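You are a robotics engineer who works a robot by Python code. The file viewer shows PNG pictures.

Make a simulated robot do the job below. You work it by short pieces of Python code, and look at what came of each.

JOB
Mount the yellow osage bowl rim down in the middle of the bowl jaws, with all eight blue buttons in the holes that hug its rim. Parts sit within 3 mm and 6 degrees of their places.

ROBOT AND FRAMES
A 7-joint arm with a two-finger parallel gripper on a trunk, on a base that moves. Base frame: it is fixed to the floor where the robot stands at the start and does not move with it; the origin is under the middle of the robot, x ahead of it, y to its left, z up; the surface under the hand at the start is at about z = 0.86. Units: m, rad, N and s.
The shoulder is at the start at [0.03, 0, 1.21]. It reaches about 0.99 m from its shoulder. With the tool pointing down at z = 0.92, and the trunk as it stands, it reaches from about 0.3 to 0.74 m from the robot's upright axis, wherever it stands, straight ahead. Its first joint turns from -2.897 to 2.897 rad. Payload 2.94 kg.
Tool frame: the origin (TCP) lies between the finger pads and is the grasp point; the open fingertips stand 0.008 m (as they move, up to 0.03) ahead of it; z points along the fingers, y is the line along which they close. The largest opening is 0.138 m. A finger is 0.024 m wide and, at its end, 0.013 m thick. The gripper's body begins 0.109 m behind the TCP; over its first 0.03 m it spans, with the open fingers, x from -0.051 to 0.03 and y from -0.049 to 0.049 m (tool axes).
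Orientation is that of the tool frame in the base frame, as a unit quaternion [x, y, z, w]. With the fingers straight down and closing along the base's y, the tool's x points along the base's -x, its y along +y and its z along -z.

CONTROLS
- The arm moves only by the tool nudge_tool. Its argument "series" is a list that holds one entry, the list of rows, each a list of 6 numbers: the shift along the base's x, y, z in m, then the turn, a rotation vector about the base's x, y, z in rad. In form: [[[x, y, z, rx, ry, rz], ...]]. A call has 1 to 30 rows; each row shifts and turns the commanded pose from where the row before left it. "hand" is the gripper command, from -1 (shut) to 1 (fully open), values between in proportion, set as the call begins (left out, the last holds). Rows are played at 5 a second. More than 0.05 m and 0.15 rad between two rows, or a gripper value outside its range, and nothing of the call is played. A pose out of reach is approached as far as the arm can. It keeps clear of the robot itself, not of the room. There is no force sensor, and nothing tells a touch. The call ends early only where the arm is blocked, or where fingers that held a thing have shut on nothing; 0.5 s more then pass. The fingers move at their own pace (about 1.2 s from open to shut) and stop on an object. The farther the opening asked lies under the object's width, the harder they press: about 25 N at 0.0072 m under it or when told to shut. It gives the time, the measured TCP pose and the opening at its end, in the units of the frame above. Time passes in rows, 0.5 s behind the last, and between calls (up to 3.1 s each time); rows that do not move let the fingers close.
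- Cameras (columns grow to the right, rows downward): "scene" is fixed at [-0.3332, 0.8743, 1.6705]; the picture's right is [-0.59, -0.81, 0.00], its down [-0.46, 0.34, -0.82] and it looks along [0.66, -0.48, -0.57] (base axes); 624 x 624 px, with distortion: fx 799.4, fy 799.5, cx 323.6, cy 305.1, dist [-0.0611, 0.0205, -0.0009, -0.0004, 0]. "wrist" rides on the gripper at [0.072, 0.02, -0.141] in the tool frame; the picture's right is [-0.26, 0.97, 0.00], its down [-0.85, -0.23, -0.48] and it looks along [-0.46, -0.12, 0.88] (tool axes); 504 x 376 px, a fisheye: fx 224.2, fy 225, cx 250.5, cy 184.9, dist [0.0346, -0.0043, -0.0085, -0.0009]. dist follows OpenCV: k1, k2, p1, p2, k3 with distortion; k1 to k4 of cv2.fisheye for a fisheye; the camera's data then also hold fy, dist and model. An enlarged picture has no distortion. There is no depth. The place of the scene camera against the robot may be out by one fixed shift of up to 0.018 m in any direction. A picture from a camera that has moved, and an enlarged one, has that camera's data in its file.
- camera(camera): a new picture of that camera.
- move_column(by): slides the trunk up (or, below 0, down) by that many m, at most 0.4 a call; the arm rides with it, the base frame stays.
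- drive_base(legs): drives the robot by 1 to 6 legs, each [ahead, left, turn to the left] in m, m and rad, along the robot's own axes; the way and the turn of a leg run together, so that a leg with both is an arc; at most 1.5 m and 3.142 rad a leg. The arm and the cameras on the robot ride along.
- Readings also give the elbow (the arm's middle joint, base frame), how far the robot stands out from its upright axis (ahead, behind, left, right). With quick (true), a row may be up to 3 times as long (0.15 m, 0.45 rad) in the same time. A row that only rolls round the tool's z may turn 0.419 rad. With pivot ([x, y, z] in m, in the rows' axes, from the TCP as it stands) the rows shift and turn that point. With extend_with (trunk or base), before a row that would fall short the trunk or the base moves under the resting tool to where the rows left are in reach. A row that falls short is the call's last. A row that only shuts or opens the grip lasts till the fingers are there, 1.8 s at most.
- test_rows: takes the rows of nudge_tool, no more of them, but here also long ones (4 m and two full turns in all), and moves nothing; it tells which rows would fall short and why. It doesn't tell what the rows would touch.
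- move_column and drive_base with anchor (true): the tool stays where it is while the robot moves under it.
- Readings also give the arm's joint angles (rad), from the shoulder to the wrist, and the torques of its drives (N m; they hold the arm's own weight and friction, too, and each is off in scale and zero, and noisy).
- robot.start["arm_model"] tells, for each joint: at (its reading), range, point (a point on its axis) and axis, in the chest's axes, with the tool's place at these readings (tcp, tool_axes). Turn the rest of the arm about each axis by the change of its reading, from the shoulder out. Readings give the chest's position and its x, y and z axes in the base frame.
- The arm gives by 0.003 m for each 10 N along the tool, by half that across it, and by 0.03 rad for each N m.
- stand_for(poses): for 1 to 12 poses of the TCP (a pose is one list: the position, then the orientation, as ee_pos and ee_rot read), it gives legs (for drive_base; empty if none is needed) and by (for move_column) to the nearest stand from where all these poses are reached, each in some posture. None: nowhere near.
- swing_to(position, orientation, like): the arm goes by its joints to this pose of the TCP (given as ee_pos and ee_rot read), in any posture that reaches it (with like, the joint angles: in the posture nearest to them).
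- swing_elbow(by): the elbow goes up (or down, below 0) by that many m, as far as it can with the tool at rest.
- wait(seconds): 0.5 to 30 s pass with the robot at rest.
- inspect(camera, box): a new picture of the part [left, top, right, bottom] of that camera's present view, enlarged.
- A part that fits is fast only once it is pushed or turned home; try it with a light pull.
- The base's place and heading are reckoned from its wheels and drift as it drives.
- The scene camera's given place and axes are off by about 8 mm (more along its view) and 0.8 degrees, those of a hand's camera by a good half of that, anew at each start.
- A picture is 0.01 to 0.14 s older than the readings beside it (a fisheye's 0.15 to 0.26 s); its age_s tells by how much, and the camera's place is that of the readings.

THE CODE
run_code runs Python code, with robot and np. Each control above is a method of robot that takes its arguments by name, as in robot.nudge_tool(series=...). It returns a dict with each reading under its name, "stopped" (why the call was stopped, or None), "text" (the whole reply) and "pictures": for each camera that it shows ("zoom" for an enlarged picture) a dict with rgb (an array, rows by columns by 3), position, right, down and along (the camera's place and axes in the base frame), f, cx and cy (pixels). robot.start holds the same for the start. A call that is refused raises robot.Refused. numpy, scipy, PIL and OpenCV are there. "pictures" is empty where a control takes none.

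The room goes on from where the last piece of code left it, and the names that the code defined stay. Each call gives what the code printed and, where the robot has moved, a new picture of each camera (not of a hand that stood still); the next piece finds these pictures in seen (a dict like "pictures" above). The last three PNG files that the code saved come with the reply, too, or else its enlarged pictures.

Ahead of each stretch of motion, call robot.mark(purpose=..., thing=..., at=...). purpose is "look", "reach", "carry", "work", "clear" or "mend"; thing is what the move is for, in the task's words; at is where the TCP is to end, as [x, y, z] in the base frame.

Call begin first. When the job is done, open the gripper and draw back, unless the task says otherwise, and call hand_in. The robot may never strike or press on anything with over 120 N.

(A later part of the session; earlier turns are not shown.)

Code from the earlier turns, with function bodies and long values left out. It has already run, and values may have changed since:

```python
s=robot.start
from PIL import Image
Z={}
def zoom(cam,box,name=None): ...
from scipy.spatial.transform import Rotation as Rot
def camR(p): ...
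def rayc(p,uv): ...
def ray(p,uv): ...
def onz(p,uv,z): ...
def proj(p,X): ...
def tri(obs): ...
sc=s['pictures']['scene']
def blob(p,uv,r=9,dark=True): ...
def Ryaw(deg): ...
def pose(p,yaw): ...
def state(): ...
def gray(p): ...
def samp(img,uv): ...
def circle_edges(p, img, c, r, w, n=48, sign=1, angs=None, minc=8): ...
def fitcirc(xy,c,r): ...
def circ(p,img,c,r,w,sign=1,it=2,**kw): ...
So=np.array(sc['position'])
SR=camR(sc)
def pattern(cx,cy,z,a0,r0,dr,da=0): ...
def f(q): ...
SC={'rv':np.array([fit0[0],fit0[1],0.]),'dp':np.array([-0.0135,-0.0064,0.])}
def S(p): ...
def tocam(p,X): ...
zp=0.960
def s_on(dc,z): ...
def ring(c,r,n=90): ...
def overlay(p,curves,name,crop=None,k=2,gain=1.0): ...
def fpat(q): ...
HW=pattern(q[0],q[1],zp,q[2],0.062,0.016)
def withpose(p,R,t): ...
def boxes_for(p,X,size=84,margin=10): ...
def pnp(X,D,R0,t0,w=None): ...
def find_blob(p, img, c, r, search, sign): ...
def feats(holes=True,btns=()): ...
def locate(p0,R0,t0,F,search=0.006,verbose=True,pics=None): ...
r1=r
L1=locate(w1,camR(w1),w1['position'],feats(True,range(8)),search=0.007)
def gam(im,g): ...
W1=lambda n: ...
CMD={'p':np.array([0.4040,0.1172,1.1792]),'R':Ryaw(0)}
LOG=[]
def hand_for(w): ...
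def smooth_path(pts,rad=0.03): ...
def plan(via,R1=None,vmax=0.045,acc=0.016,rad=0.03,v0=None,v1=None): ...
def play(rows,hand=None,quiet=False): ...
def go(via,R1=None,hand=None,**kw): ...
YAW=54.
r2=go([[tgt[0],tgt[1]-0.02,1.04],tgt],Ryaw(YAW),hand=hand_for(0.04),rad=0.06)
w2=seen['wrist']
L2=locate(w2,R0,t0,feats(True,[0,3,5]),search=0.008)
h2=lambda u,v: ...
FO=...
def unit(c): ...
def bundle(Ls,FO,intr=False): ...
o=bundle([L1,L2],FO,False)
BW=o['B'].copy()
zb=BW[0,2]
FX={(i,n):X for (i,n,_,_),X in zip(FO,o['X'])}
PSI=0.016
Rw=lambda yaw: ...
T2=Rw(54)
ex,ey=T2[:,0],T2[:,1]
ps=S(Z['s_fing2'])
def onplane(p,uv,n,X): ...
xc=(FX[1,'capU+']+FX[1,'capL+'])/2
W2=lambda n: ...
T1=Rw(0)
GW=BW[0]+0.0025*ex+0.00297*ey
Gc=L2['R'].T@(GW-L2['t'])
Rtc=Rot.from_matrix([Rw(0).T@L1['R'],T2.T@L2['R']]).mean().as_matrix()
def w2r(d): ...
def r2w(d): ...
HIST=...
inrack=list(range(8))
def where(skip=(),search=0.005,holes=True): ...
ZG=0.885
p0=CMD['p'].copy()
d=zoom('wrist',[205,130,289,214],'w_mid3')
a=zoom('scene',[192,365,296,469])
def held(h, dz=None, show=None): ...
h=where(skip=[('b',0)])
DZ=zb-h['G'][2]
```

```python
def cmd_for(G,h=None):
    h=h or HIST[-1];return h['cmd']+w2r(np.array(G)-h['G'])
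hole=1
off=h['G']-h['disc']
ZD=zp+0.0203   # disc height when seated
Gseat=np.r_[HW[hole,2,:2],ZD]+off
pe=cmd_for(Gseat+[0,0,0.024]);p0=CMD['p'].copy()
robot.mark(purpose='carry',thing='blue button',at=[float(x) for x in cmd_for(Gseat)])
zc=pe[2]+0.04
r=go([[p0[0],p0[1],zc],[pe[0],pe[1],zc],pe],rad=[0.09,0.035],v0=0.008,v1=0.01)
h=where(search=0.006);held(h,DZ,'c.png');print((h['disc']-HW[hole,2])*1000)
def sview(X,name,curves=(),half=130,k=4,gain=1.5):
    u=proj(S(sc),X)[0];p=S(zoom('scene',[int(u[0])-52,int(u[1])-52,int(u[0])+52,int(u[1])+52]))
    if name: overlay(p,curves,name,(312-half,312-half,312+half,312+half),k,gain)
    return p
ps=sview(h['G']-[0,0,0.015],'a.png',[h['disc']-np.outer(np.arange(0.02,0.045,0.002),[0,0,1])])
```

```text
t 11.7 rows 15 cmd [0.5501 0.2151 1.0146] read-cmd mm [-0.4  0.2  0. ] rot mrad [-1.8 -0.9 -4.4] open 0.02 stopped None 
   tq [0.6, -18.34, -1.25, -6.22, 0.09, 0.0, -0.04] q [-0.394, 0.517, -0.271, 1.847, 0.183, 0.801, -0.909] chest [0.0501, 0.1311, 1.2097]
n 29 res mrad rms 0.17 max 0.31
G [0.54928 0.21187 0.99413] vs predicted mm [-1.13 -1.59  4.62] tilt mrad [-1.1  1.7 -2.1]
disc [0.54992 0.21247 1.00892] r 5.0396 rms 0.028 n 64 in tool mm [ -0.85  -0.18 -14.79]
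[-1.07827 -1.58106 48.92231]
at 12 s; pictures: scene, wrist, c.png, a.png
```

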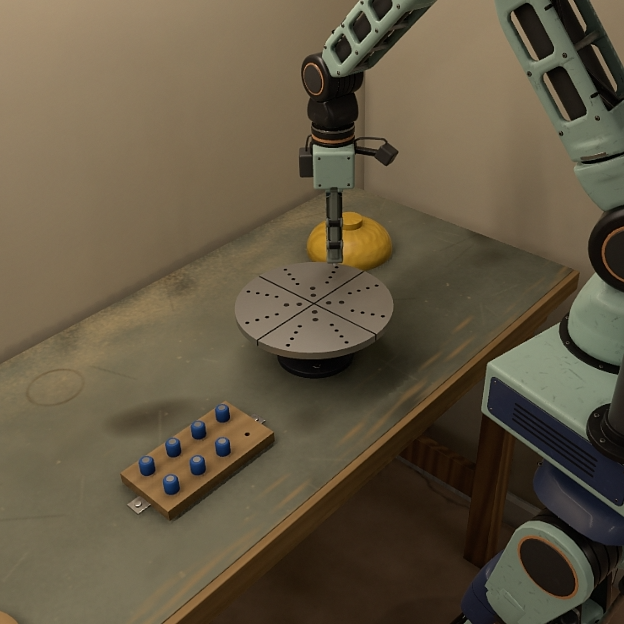

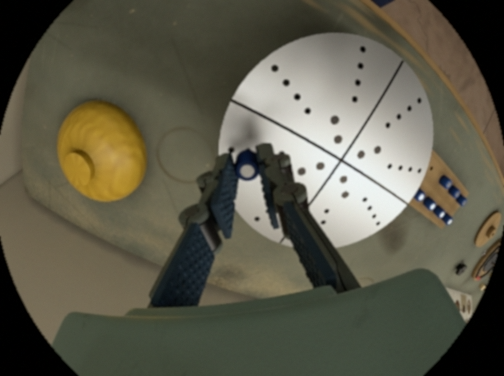

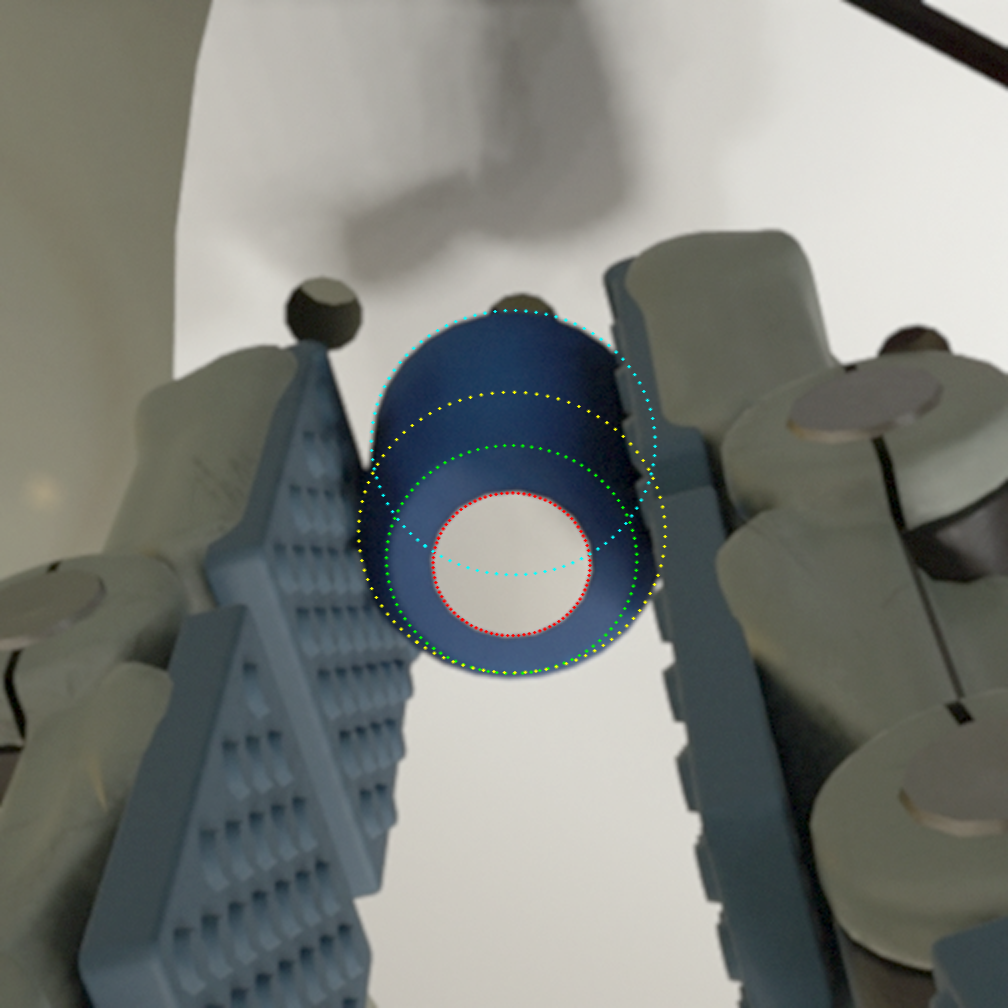

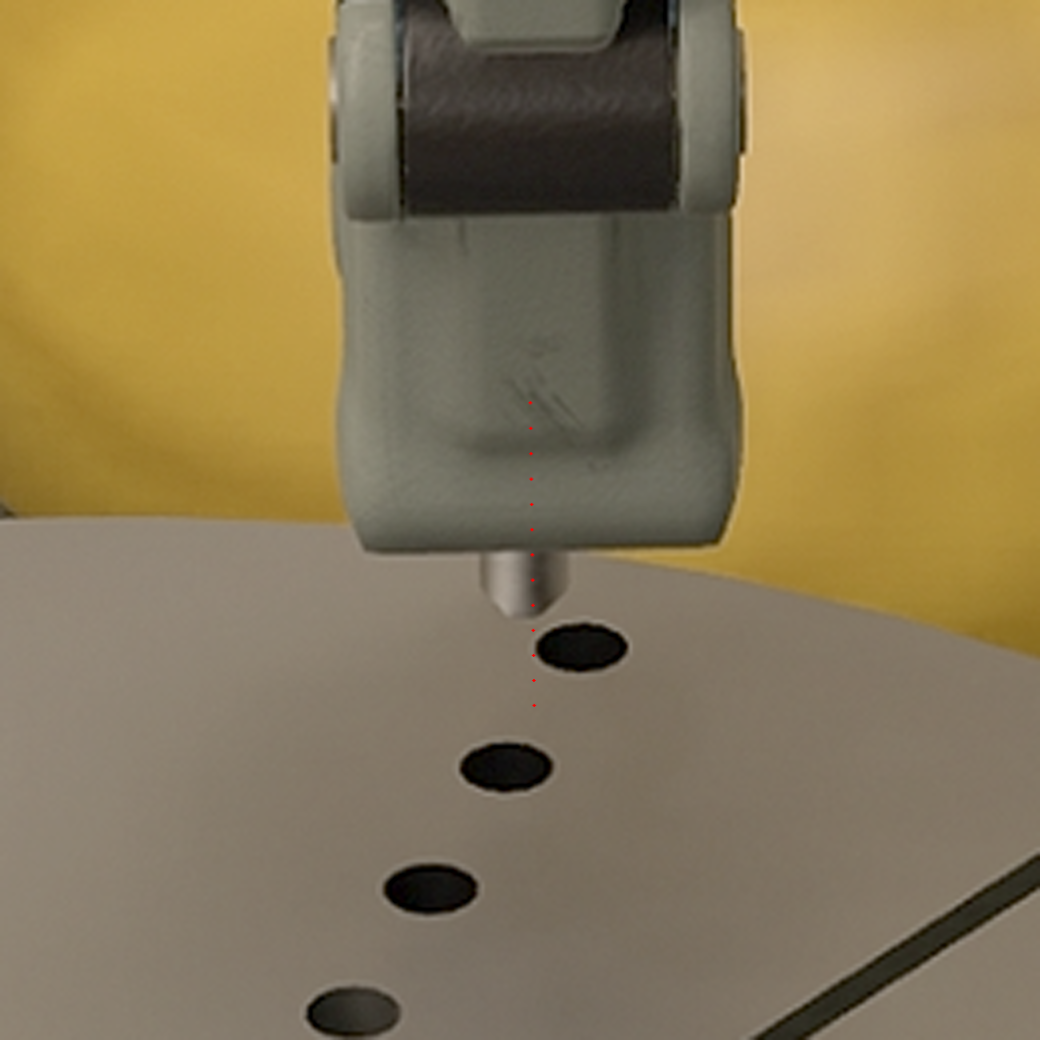

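```python
def toolR(h): return h['L']['R']@Rtc.T
def fingermodel(h,op):
    T=toolR(h);G=h['G'];a=np.linspace(0,2*np.pi,40);out=[]
    for sx in (1,-1):
        for (y,z,r) in ((op/2+0.0141,-0.0353,0.0042),(op/2+0.0152,-0.0755,0.0046)):
            out.append(G+np.c_[0*a+sx*0.0131,y+r*np.cos(a),z+r*np.sin(a)]@T.T)
    return [np.vstack(out)]
overlay(ps,fingermodel(h,0.02)+[ring(HW[1,2],0.00315,30)],'a.png',(182,0,442,400),3,1.5)
overlay(S(Z['s_fing2']),fingermodel(HIST[1],0.04),'b.png',(182,100,442,500),3,1.5)
overlay(h['pz'],fingermodel(h,0.02)+[ring(HW[1,2],0.00315,30),ring(HW[1,3],0.00315,30)],'c.png',None,2,1.5)
am=s['arm_model']
def fk(q):
    R=np.eye(3);t=np.zeros(3)
    for qi,a0,pt,ax in zip(q,am['at'],am['point'],am['axis']):
        Ri=Rot.from_rotvec(unit(np.array(ax))*(qi-a0)).as_matrix();ti=np.array(pt)-Ri@pt
        t=R@ti+t;R=R@Ri
    return R@am['tcp']+t,R@np.array(am['tool_axes']).T
for x in HIST:
    p_,R_=fk(x['r']['joint angles']);p_=p_+[0.05,0.13,1.2095]
    print((x['G']-x['cmd'])*1000,(p_-x['cmd'])*1000,(x['r']['ee_pos']-x['cmd'])*1000)
print([(n,round(float(e),2)) for n,e in zip(h['L']['names'],h['L']['e'])])
```

```text
[  1.16386  -4.79504 -25.92259] [ 0.02815  0.08063 -0.04173] [-0.5  0.   0.8]
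[ -4.12743  -3.74111 -25.7    ] [0.40037 0.41512 1.14631] [ 2.26578 -0.24873  0.9    ]
[ -3.21495  -4.04411 -25.11298] [0.04766 0.13648 1.55878] [ 1.09353 -0.22555  0.4    ]
[ -3.99936  -4.2274  -25.06075] [-0.4221  -0.31968  1.38596] [0.29353 0.07445 2.5    ]
[ -0.76924  -3.25077 -20.43844] [-0.89242 -0.79259  0.41701] [-0.35017  0.17525  0.02934]
[(('h', 5, 1), 0.16), (('h', 5, 2), 0.1), (('h', 5, 3), 0.07), (('b', 1), 0.13), (('b', 2), 0.2), (('b', 4), 0.27), (('b', 5), 0.06), (('b', 6), 0.09), (('b', 7), 0.26), (('h', 6, 0), 0.11), (('h', 6, 1), 0.09), (('h', 6, 2), 0.12), (('h', 6, 3), 0.14), (('h', 7, 0), 0.09), (('h', 7, 1), 0.14), (('h', 3, 0), 0.28), (('h', 3, 1), 0.21), (('h', 3, 2), 0.14), (('h', 4, 0), 0.31), (('h', 4, 1), 0.22), (('h', 4, 2), 0.16), (('h', 2, 0), 0.22), (('h', 2, 1), 0.2), (('h', 2, 2), 0.15), (('h', 2, 3), 0.14), (('h', 3, 3), 0.08), (('h', 4, 3), 0.12), (('h', 0, 3), 0.17), (('h', 5, 0), 0.17)]
at 12 s; pictures: a.png, b.png, c.png
```

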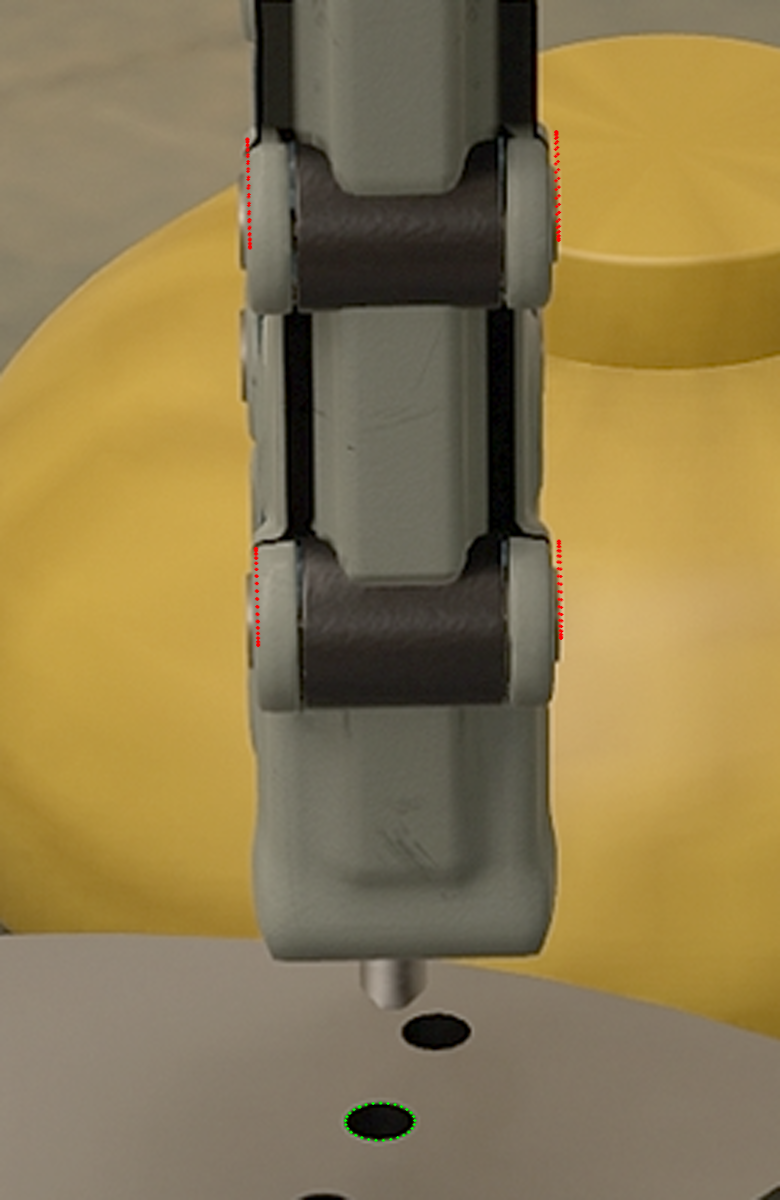

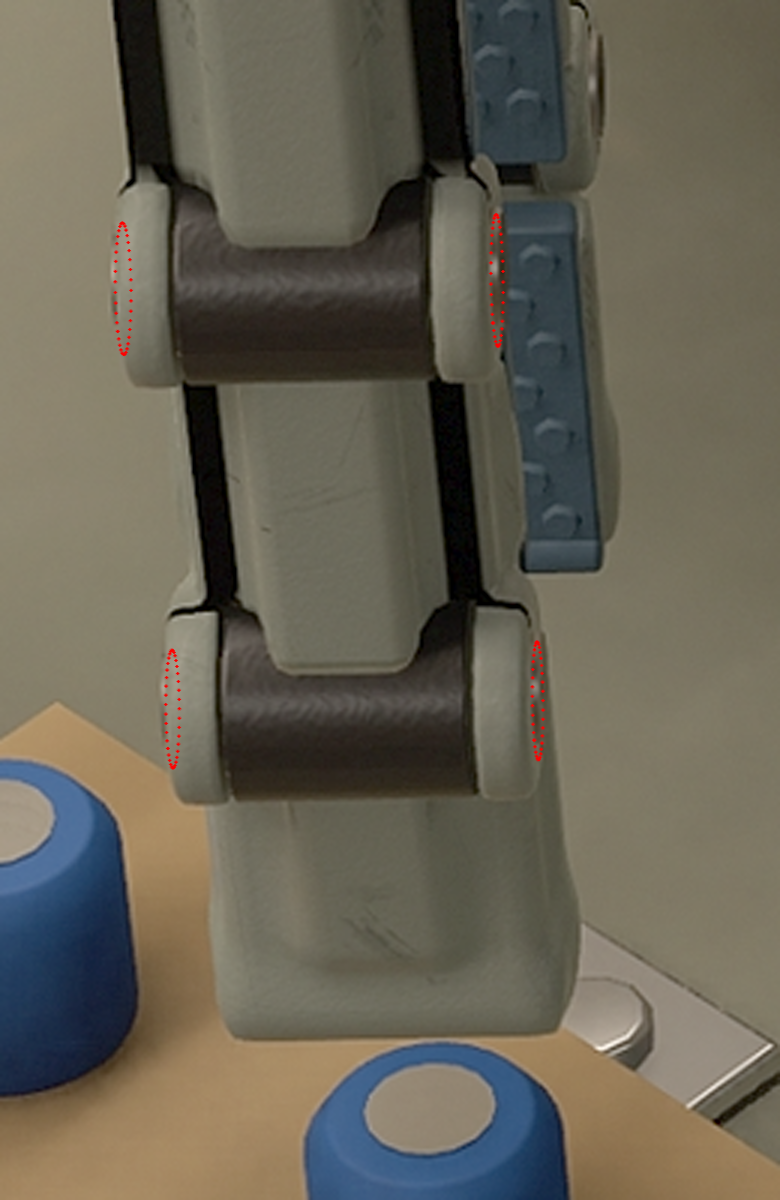

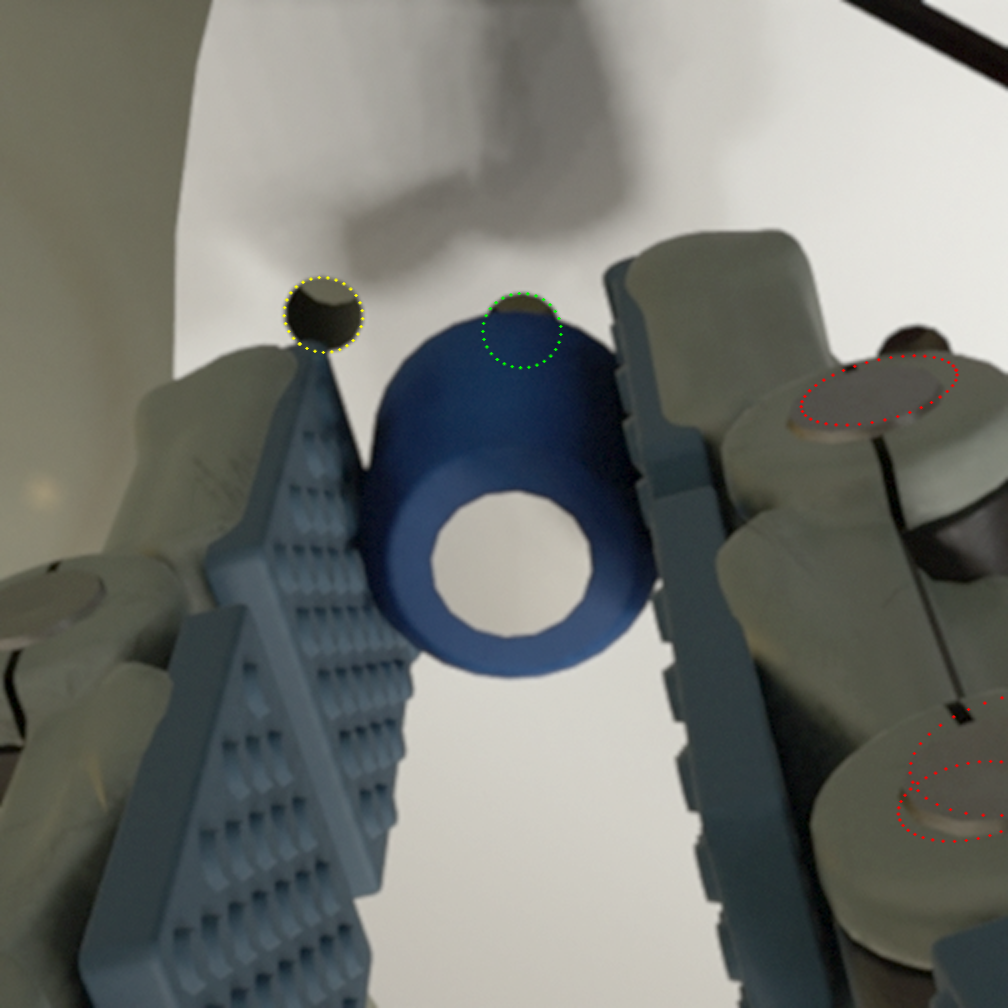

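```python
HIST.pop()
h=where(search=0.006);held(h,DZ,'c.png');print((h['disc']-HW[hole,2])*1000)
ps=sview(h['G']-[0,0,0.015],'a.png',[h['disc']-np.outer(np.arange(0.02,0.045,0.002),[0,0,1])]+fingermodel(h,0.02))
rr=robot.camera(camera='wrist');print(rr['text'],rr['pictures']['wrist']['age_s'])
```

```text
n 29 res mrad rms 0.17 max 0.31
G [0.54928 0.21187 0.99413] vs predicted mm [-1.13 -1.59  4.62] tilt mrad [-1.1  1.7 -2.1]
disc [0.54992 0.21247 1.00892] r 5.0396 rms 0.028 n 64 in tool mm [ -0.85  -0.18 -14.79]
[-1.07871 -1.58126 48.92141]
taken 0.231
at 12 s; pictures: c.png, a.png
```

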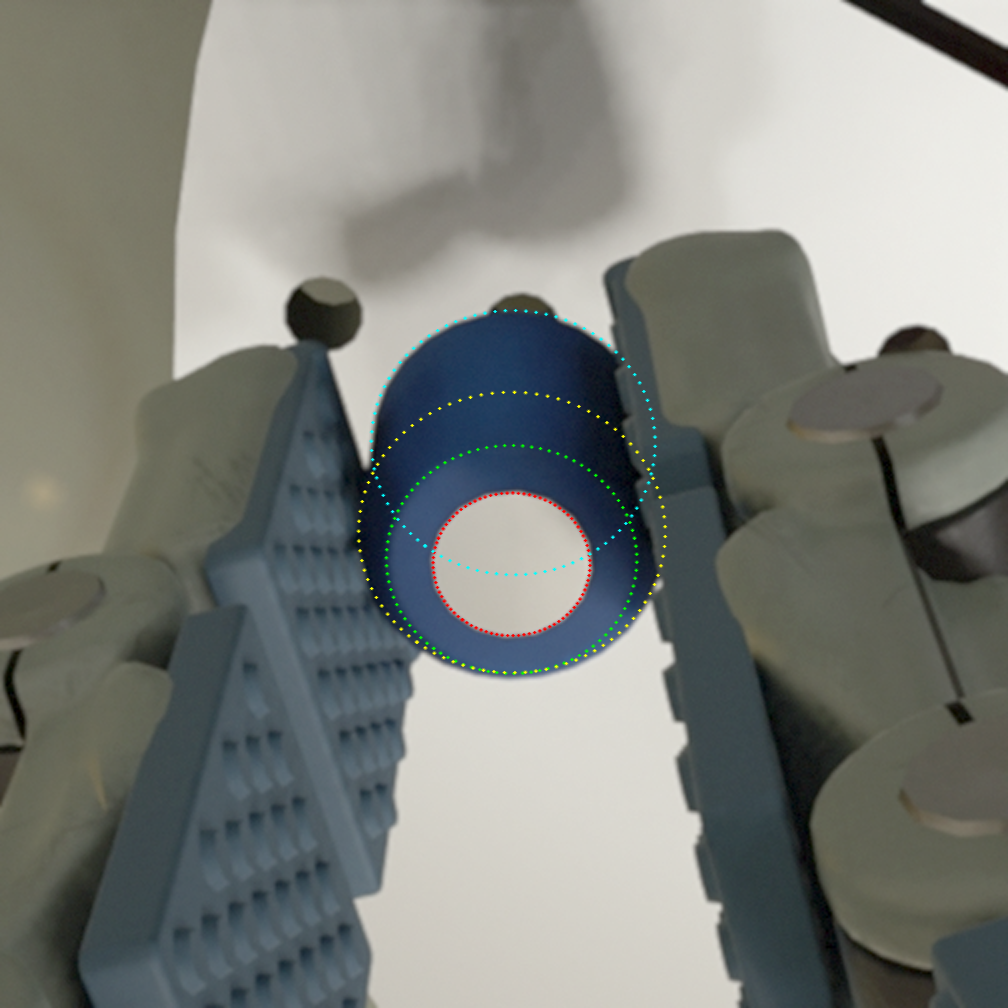

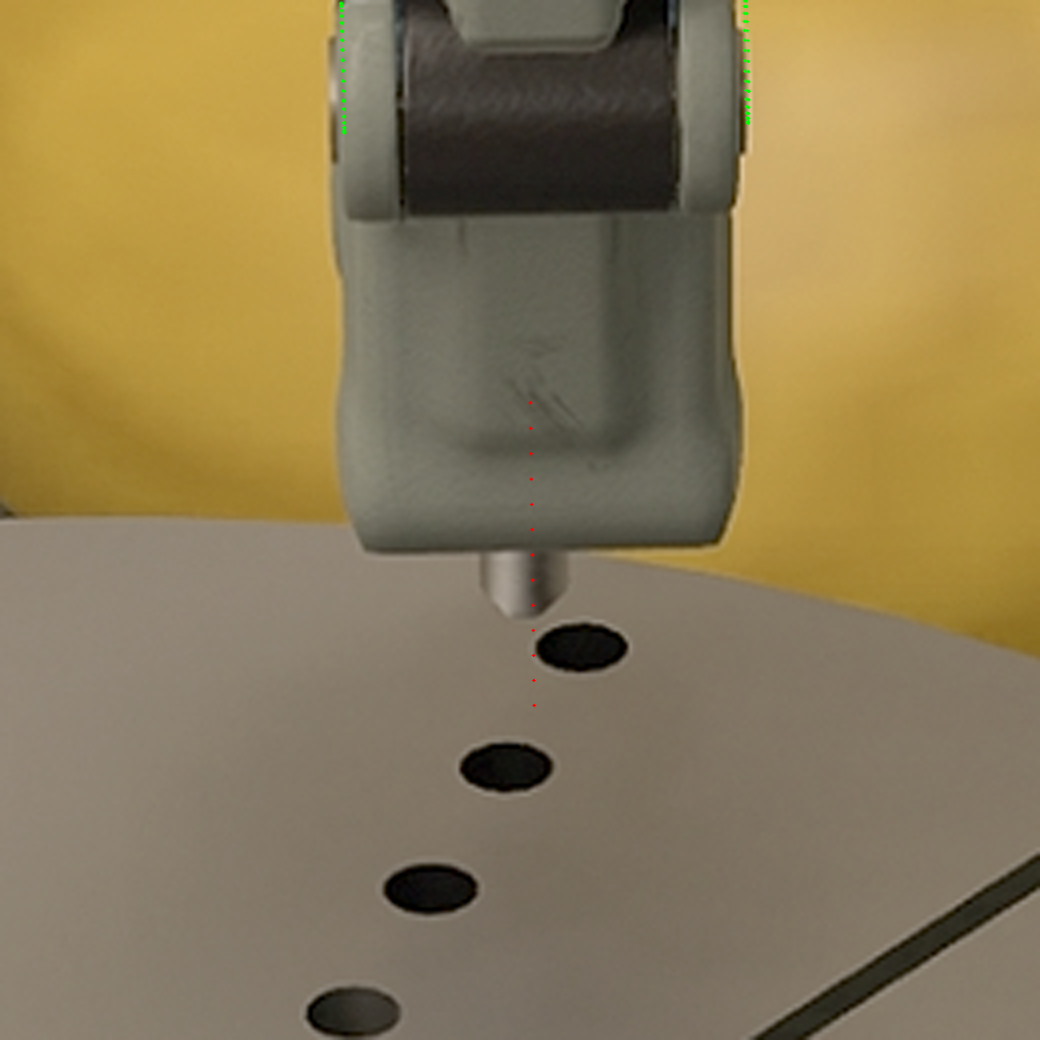

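```python
d=w2r([0.0008,0.0012,-0.008])
r=play([np.r_[d*0.7,0,0,0],np.r_[d*0.3,0,0,0],np.zeros(6)])
h=where(search=0.007);held(h,DZ,'c.png');print((h['disc']-HW[hole,2])*1000)
ps=sview(h['G']-[0,0,0.015],'a.png',[h['disc']-np.outer(np.arange(0.02,0.045,0.002),[0,0,1])]+fingermodel(h,0.02))
```

```text
t 12.4 rows 3 cmd [0.5509 0.2163 1.0066] read-cmd mm [-0.2 -1.5  1.1] rot mrad [-1.8 -0.9 -4.4] open 0.02 stopped None 
   tq [0.58, -18.14, -1.28, -6.17, 0.07, -0.03, 0.0] q [-0.391, 0.532, -0.265, 1.847, 0.187, 0.785, -0.911] chest [0.05, 0.1311, 1.2097]
n 29 res mrad rms 0.11 max 0.28
G [0.55003 0.21331 0.9836 ] vs predicted mm [-0.05  0.24 -2.53] tilt mrad [-1.4 -0.  -1.6]
disc [0.55065 0.21391 0.99839] r 5.0408 rms 0.027 n 64 in tool mm [ -0.84  -0.16 -14.79]
[-0.34887 -0.1412  38.39095]
at 12 s; pictures: scene, wrist, c.png, a.png
```

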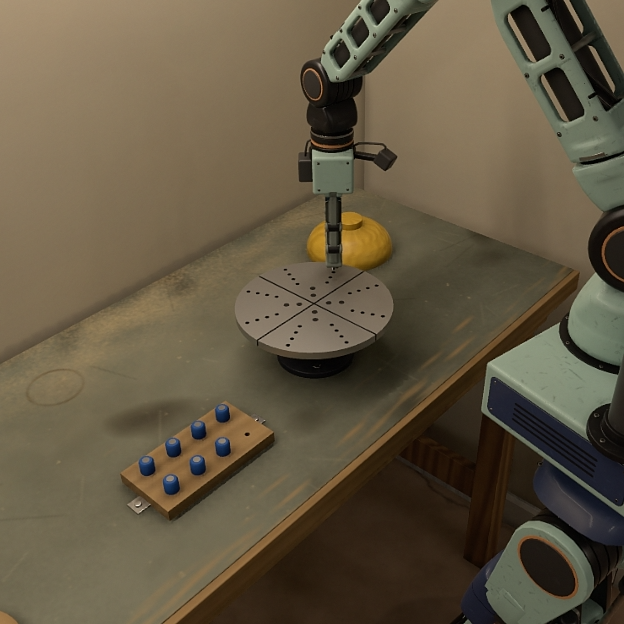

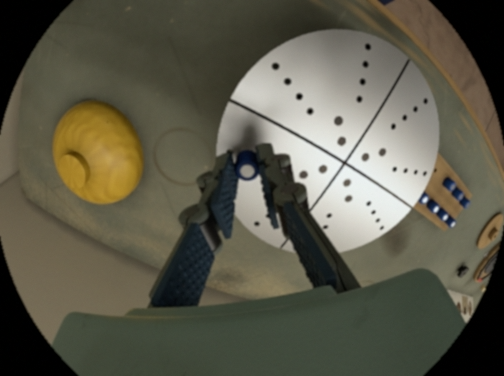

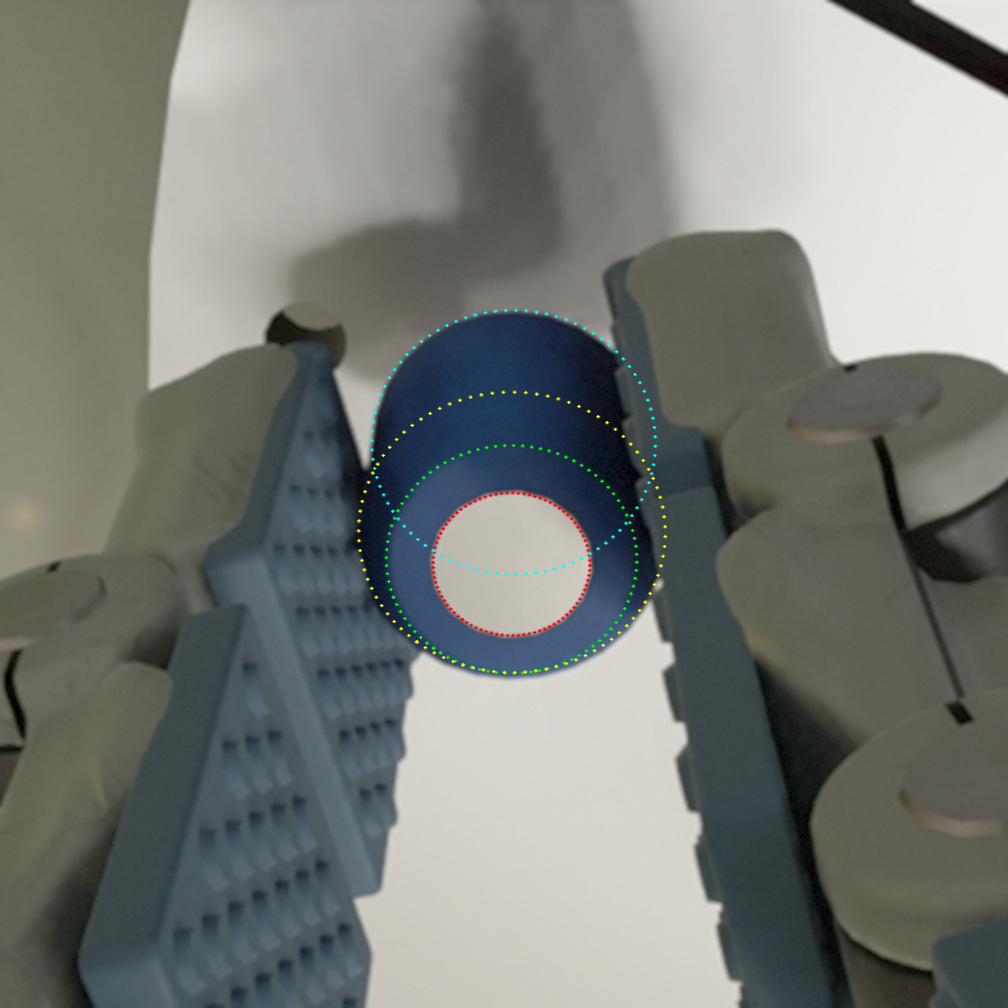

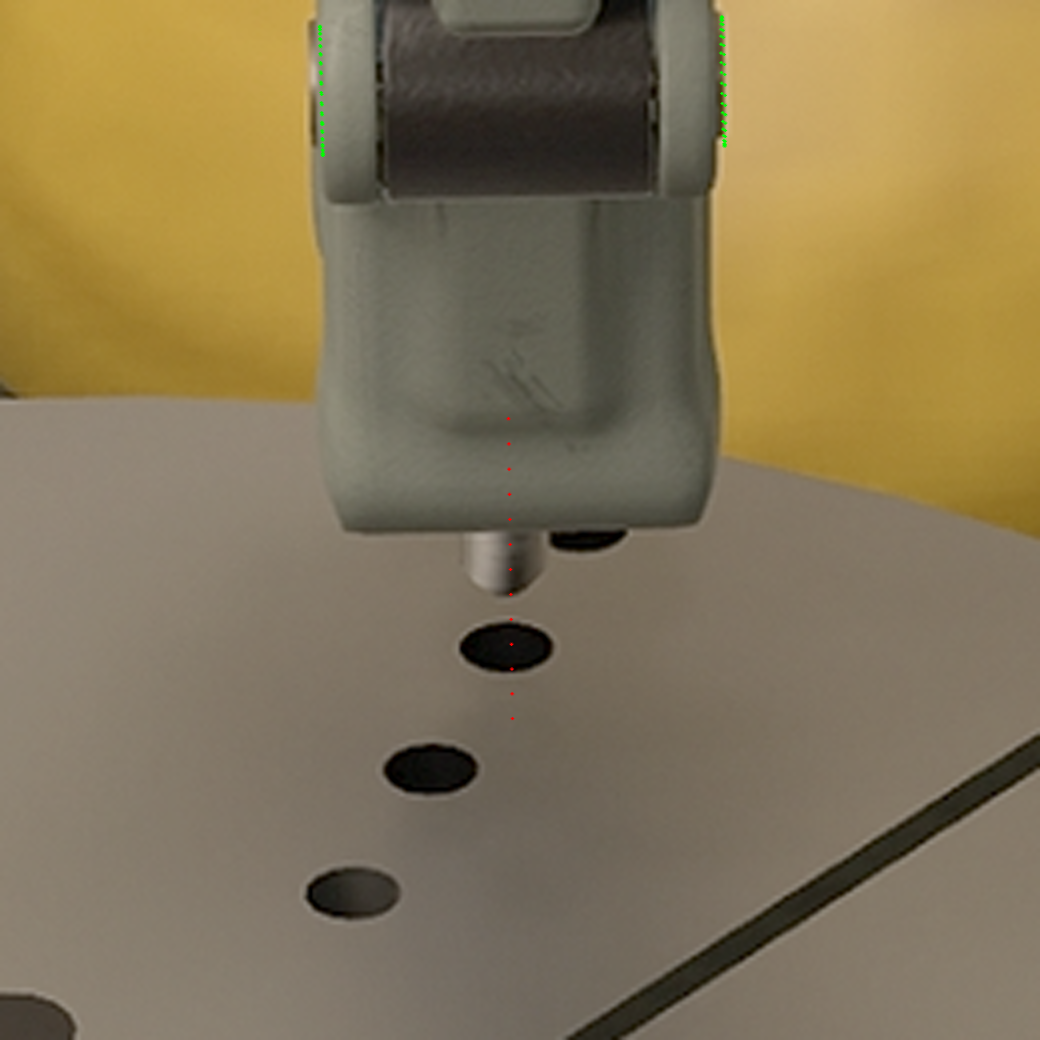

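```python
def dzrows(l,xy=(0,0)): 
    R=np.zeros((len(l),6));R[:,2]=np.array(l)/1000;R[0,:2]=xy;return R
r=play(dzrows([-4,-4,-5,-4,-3,0]))
h=where(search=0.005);held(h,DZ,'c.png');print((h['disc']-HW[hole,2])*1000)
ps=sview(h['G']-[0,0,0.005],'a.png',fingermodel(h,0.02))
```

```text
t 13.7 rows 6 cmd [0.5509 0.2163 0.9866] read-cmd mm [-0.5 -0.5  5.4] rot mrad [ 0.  -4.5 -4.4] open 0.02 stopped None 
   tq [0.46, -13.65, -0.9, -4.32, 0.03, -0.23, 0.01] q [-0.38, 0.564, -0.253, 1.854, 0.197, 0.747, -0.92] chest [0.0491, 0.13, 1.2094]
n 28 res mrad rms 0.11 max 0.24
G [0.55053 0.21388 0.96566] vs predicted mm [0.5  0.56 2.06] tilt mrad [-0.  -3.  -2.1]
disc [0.55111 0.21445 0.98045] r 5.0445 rms 0.028 n 64 in tool mm [ -0.8   -0.14 -14.79]
[ 0.10593  0.39946 20.44721]
at 14 s; pictures: scene, wrist, c.png, a.png
```

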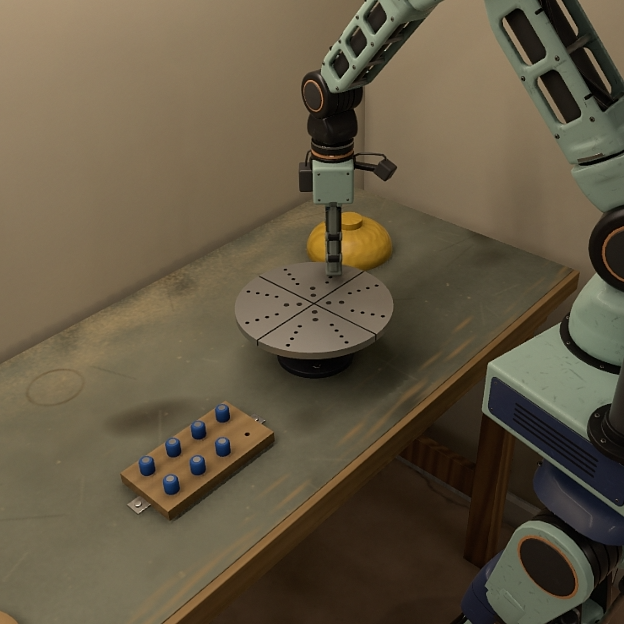

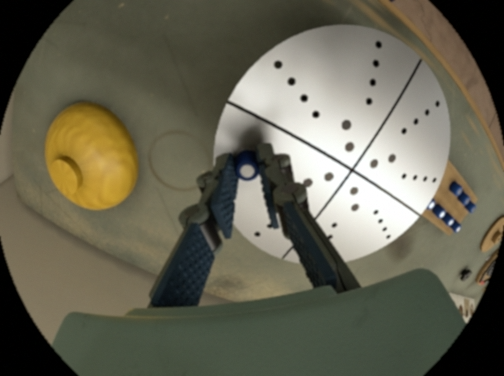

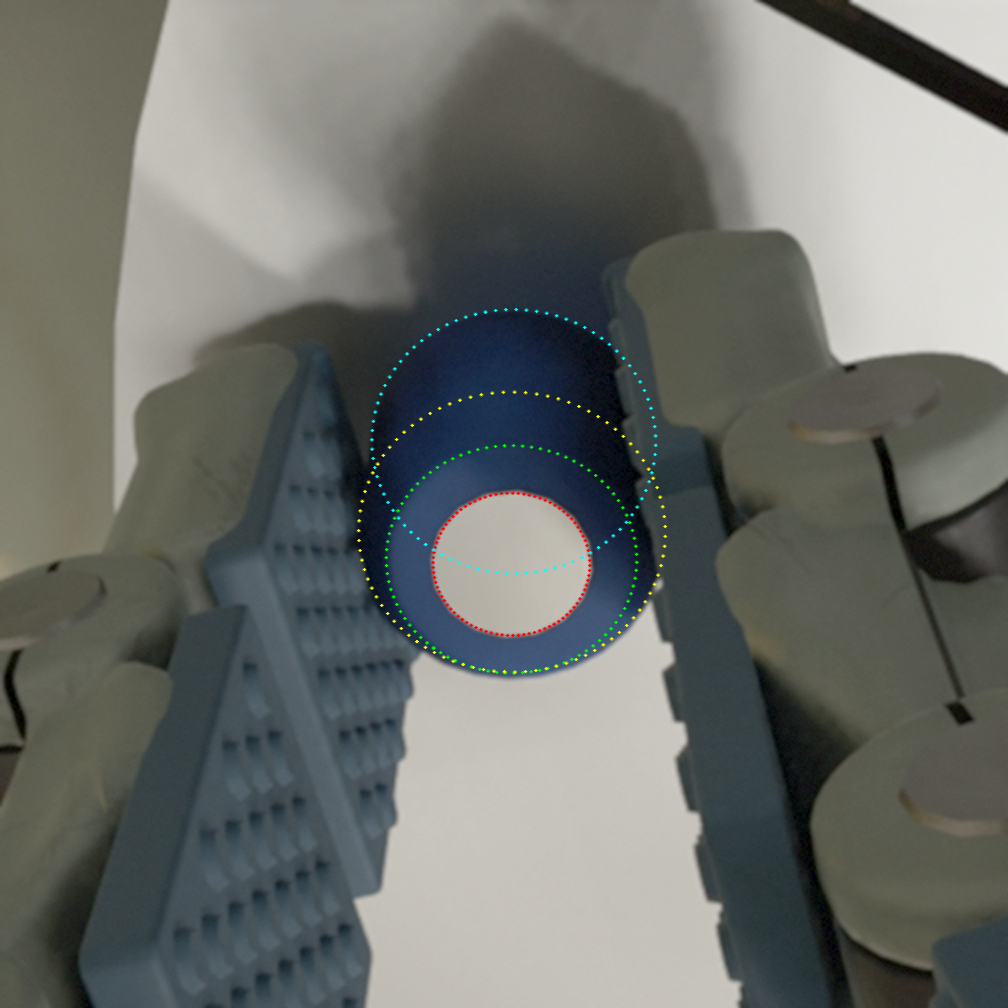

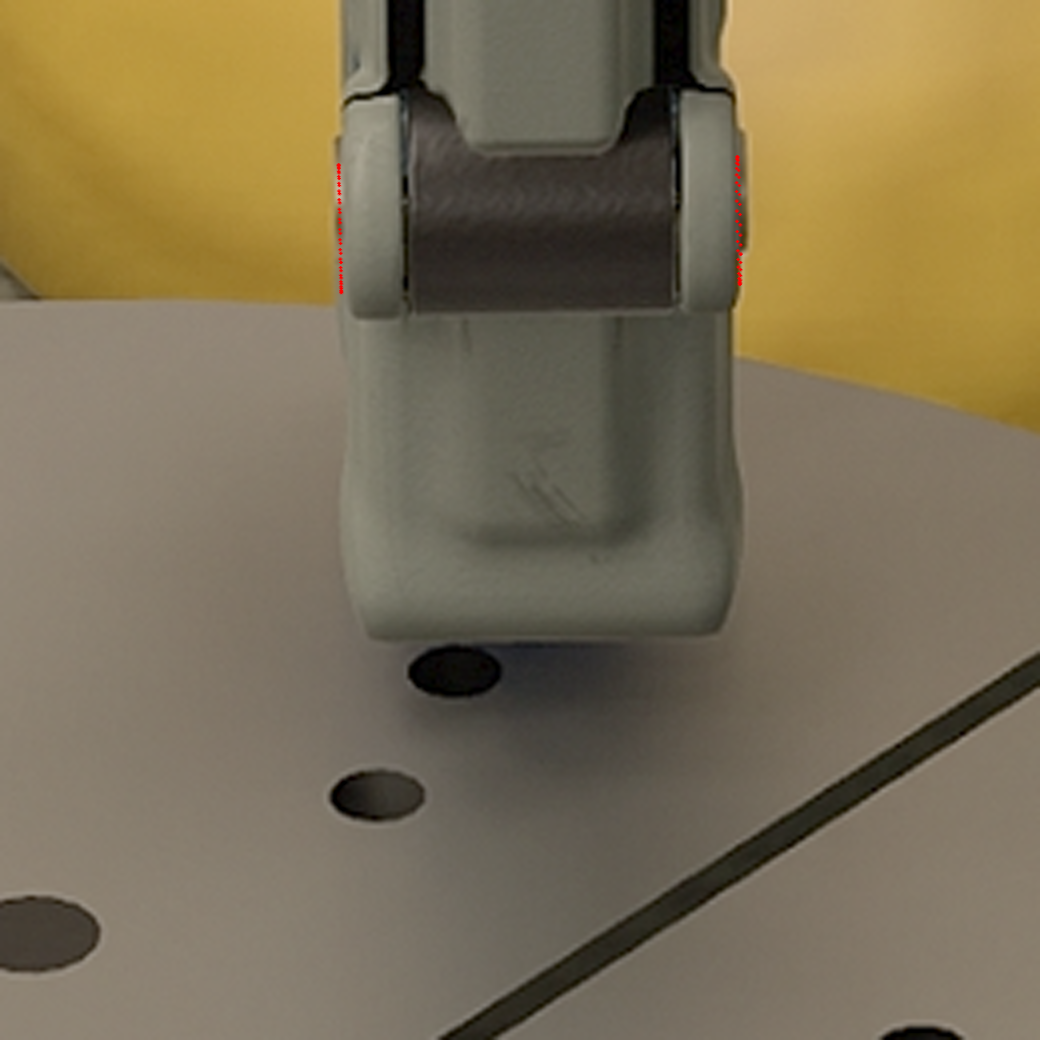

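```python
HIST.pop()
h=where(search=0.005);held(h,DZ);print((h['disc']-HW[hole,2])*1000,h['pz']['age_s'])
ps=sview(h['G']-[0,0,0.005],'a.png',fingermodel(h,0.02));print(ps['age_s'])
for x in HIST:
    p_,R_=fk(x['r']['joint angles']);p_=p_+[0.05,0.13,1.2095]
    print((x['G']-x['cmd'])*1000,(p_-x['cmd'])*1000,(x['r']['ee_pos']-x['cmd'])*1000,(x['G']-p_)*1000)
print(seen['wrist']['position'],seen['wrist']['age_s'],seen['scene']['age_s'])
```

```text
n 28 res mrad rms 0.11 max 0.24
G [0.55053 0.21388 0.96566] vs predicted mm [0.5  0.56 2.06] tilt mrad [-0.  -3.  -2.1]
disc [0.5511  0.21445 0.98045] r 5.0449 rms 0.027 n 64 in tool mm [ -0.8   -0.14 -14.79]
[ 0.10467  0.3986  20.4486 ] 0.226
0.053
[  1.16386  -4.79504 -25.92259] [ 0.02815  0.08063 -0.04173] [-0.5  0.   0.8] [  1.13571  -4.87567 -25.88087]
[ -4.12743  -3.74111 -25.7    ] [0.40037 0.41512 1.14631] [ 2.26578 -0.24873  0.9    ] [ -4.52779  -4.15623 -26.84631]
[ -3.21495  -4.04411 -25.11298] [0.04766 0.13648 1.55878] [ 1.09353 -0.22555  0.4    ] [ -3.26261  -4.18059 -26.67175]
[ -3.99936  -4.2274  -25.06075] [-0.4221  -0.31968  1.38596] [0.29353 0.07445 2.5    ] [ -3.57725  -3.90771 -26.44671]
[ -0.76952  -3.25082 -20.43934] [-0.89242 -0.79259  0.41701] [-0.35017  0.17525  0.02934] [  0.12289  -2.45824 -20.85636]
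[ -0.83465  -2.9969  -22.9698 ] [-0.54458 -0.63578  1.11961] [-0.16926 -1.51179  1.12934] [ -0.29007  -2.36111 -24.08941]
[ -0.33848  -2.43671 -20.91215] [-0.34567 -0.9844   3.69776] [-0.46926 -0.51179  5.42934] [  0.00719  -1.45231 -24.60991]
[0.4919 0.1675 1.1323] 0.226 0.053
at 14 s; pictures: a.png
```

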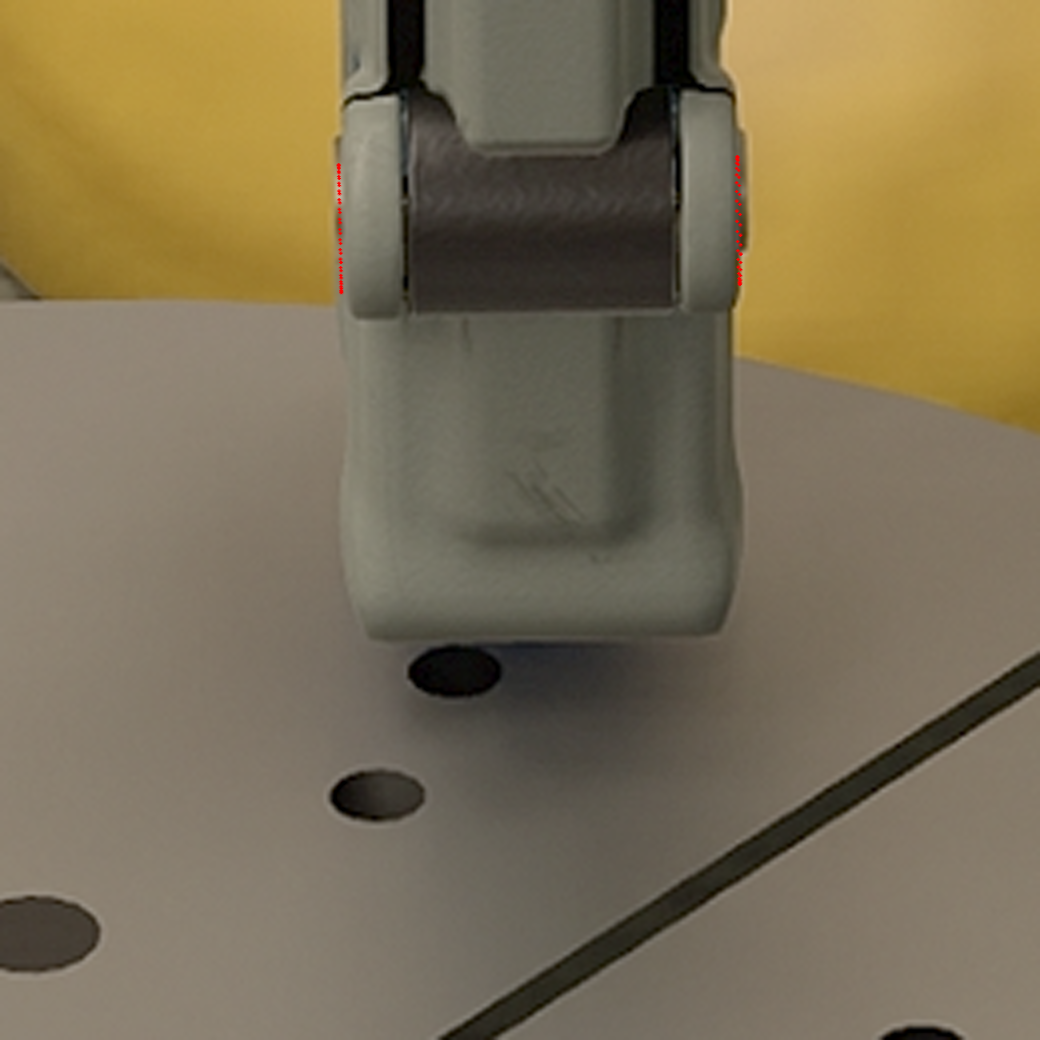

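```python
robot.mark(purpose='work',thing='blue button (press home, light pull)',at=[float(x) for x in CMD['p']+[0,0,0.004]])
r=play(dzrows([-2,-1]))
h=where(search=0.005);held(h,DZ);print((h['disc']-HW[hole,2])*1000)
r=play(dzrows([4,3,1.8]))
rw=robot.wait(seconds=0.5);print(rw['time'],rw['ee_pos'],rw['joint torques'],rw['joint angles'])
h=where(search=0.005);held(h,DZ);print((h['disc']-HW[hole,2])*1000,(h['G']-h['cmd'])*1000)
ps=sview(h['G']-[0,0,0.005],'a.png',fingermodel(h,0.02));print(ps['age_s'])
```

```text
t 14.2 rows 2 cmd [0.5509 0.2163 0.9836] read-cmd mm [-0.5 -0.5  8.4] rot mrad [ 0.  -4.5 -4.4] open 0.02 stopped None 
   tq [0.99, -10.57, -0.43, -3.43, 0.11, -0.62, -0.03] q [-0.38, 0.564, -0.253, 1.852, 0.197, 0.747, -0.92] chest [0.0488, 0.1299, 1.2093]
n 28 res mrad rms 0.11 max 0.24
G [0.55054 0.21384 0.96566] vs predicted mm [ 0.01 -0.03  3.01] tilt mrad [ 0.4 -3.5 -2.2]
disc [0.5511  0.21441 0.98045] r 5.0452 rms 0.027 n 64 in tool mm [ -0.79  -0.14 -14.79]
[ 0.10433  0.36151 20.4545 ]
t 15.1 rows 3 cmd [0.5509 0.2163 0.9924] read-cmd mm [-0.6 -1.7  2.4] rot mrad [-0.9 -2.7 -6.2] open 0.02 stopped None 
   tq [0.13, -18.11, -1.61, -6.45, -0.03, 0.11, 0.02] q [-0.403, 0.56, -0.281, 1.854, 0.215, 0.756, -0.932] chest [0.0502, 0.1299, 1.2094]
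15.6 [0.5503, 0.2146, 0.9949] [0.46, -17.89, -1.45, -6.25, 0.04, 0.03, -0.01] [-0.403, 0.56, -0.281, 1.854, 0.215, 0.756, -0.932]
n 28 res mrad rms 0.16 max 0.35
G [0.55056 0.21383 0.96775] vs predicted mm [ 0.02 -0.01 -6.72] tilt mrad [-0.9 -1.2 -2. ]
disc [0.55116 0.21441 0.98254] r 5.0416 rms 0.027 n 64 in tool mm [ -0.83  -0.16 -14.79]
[ 0.16125  0.36342 22.53634] [ -0.31088  -2.48472 -24.62441]
0.091
at 16 s; pictures: scene, wrist, a.png
```

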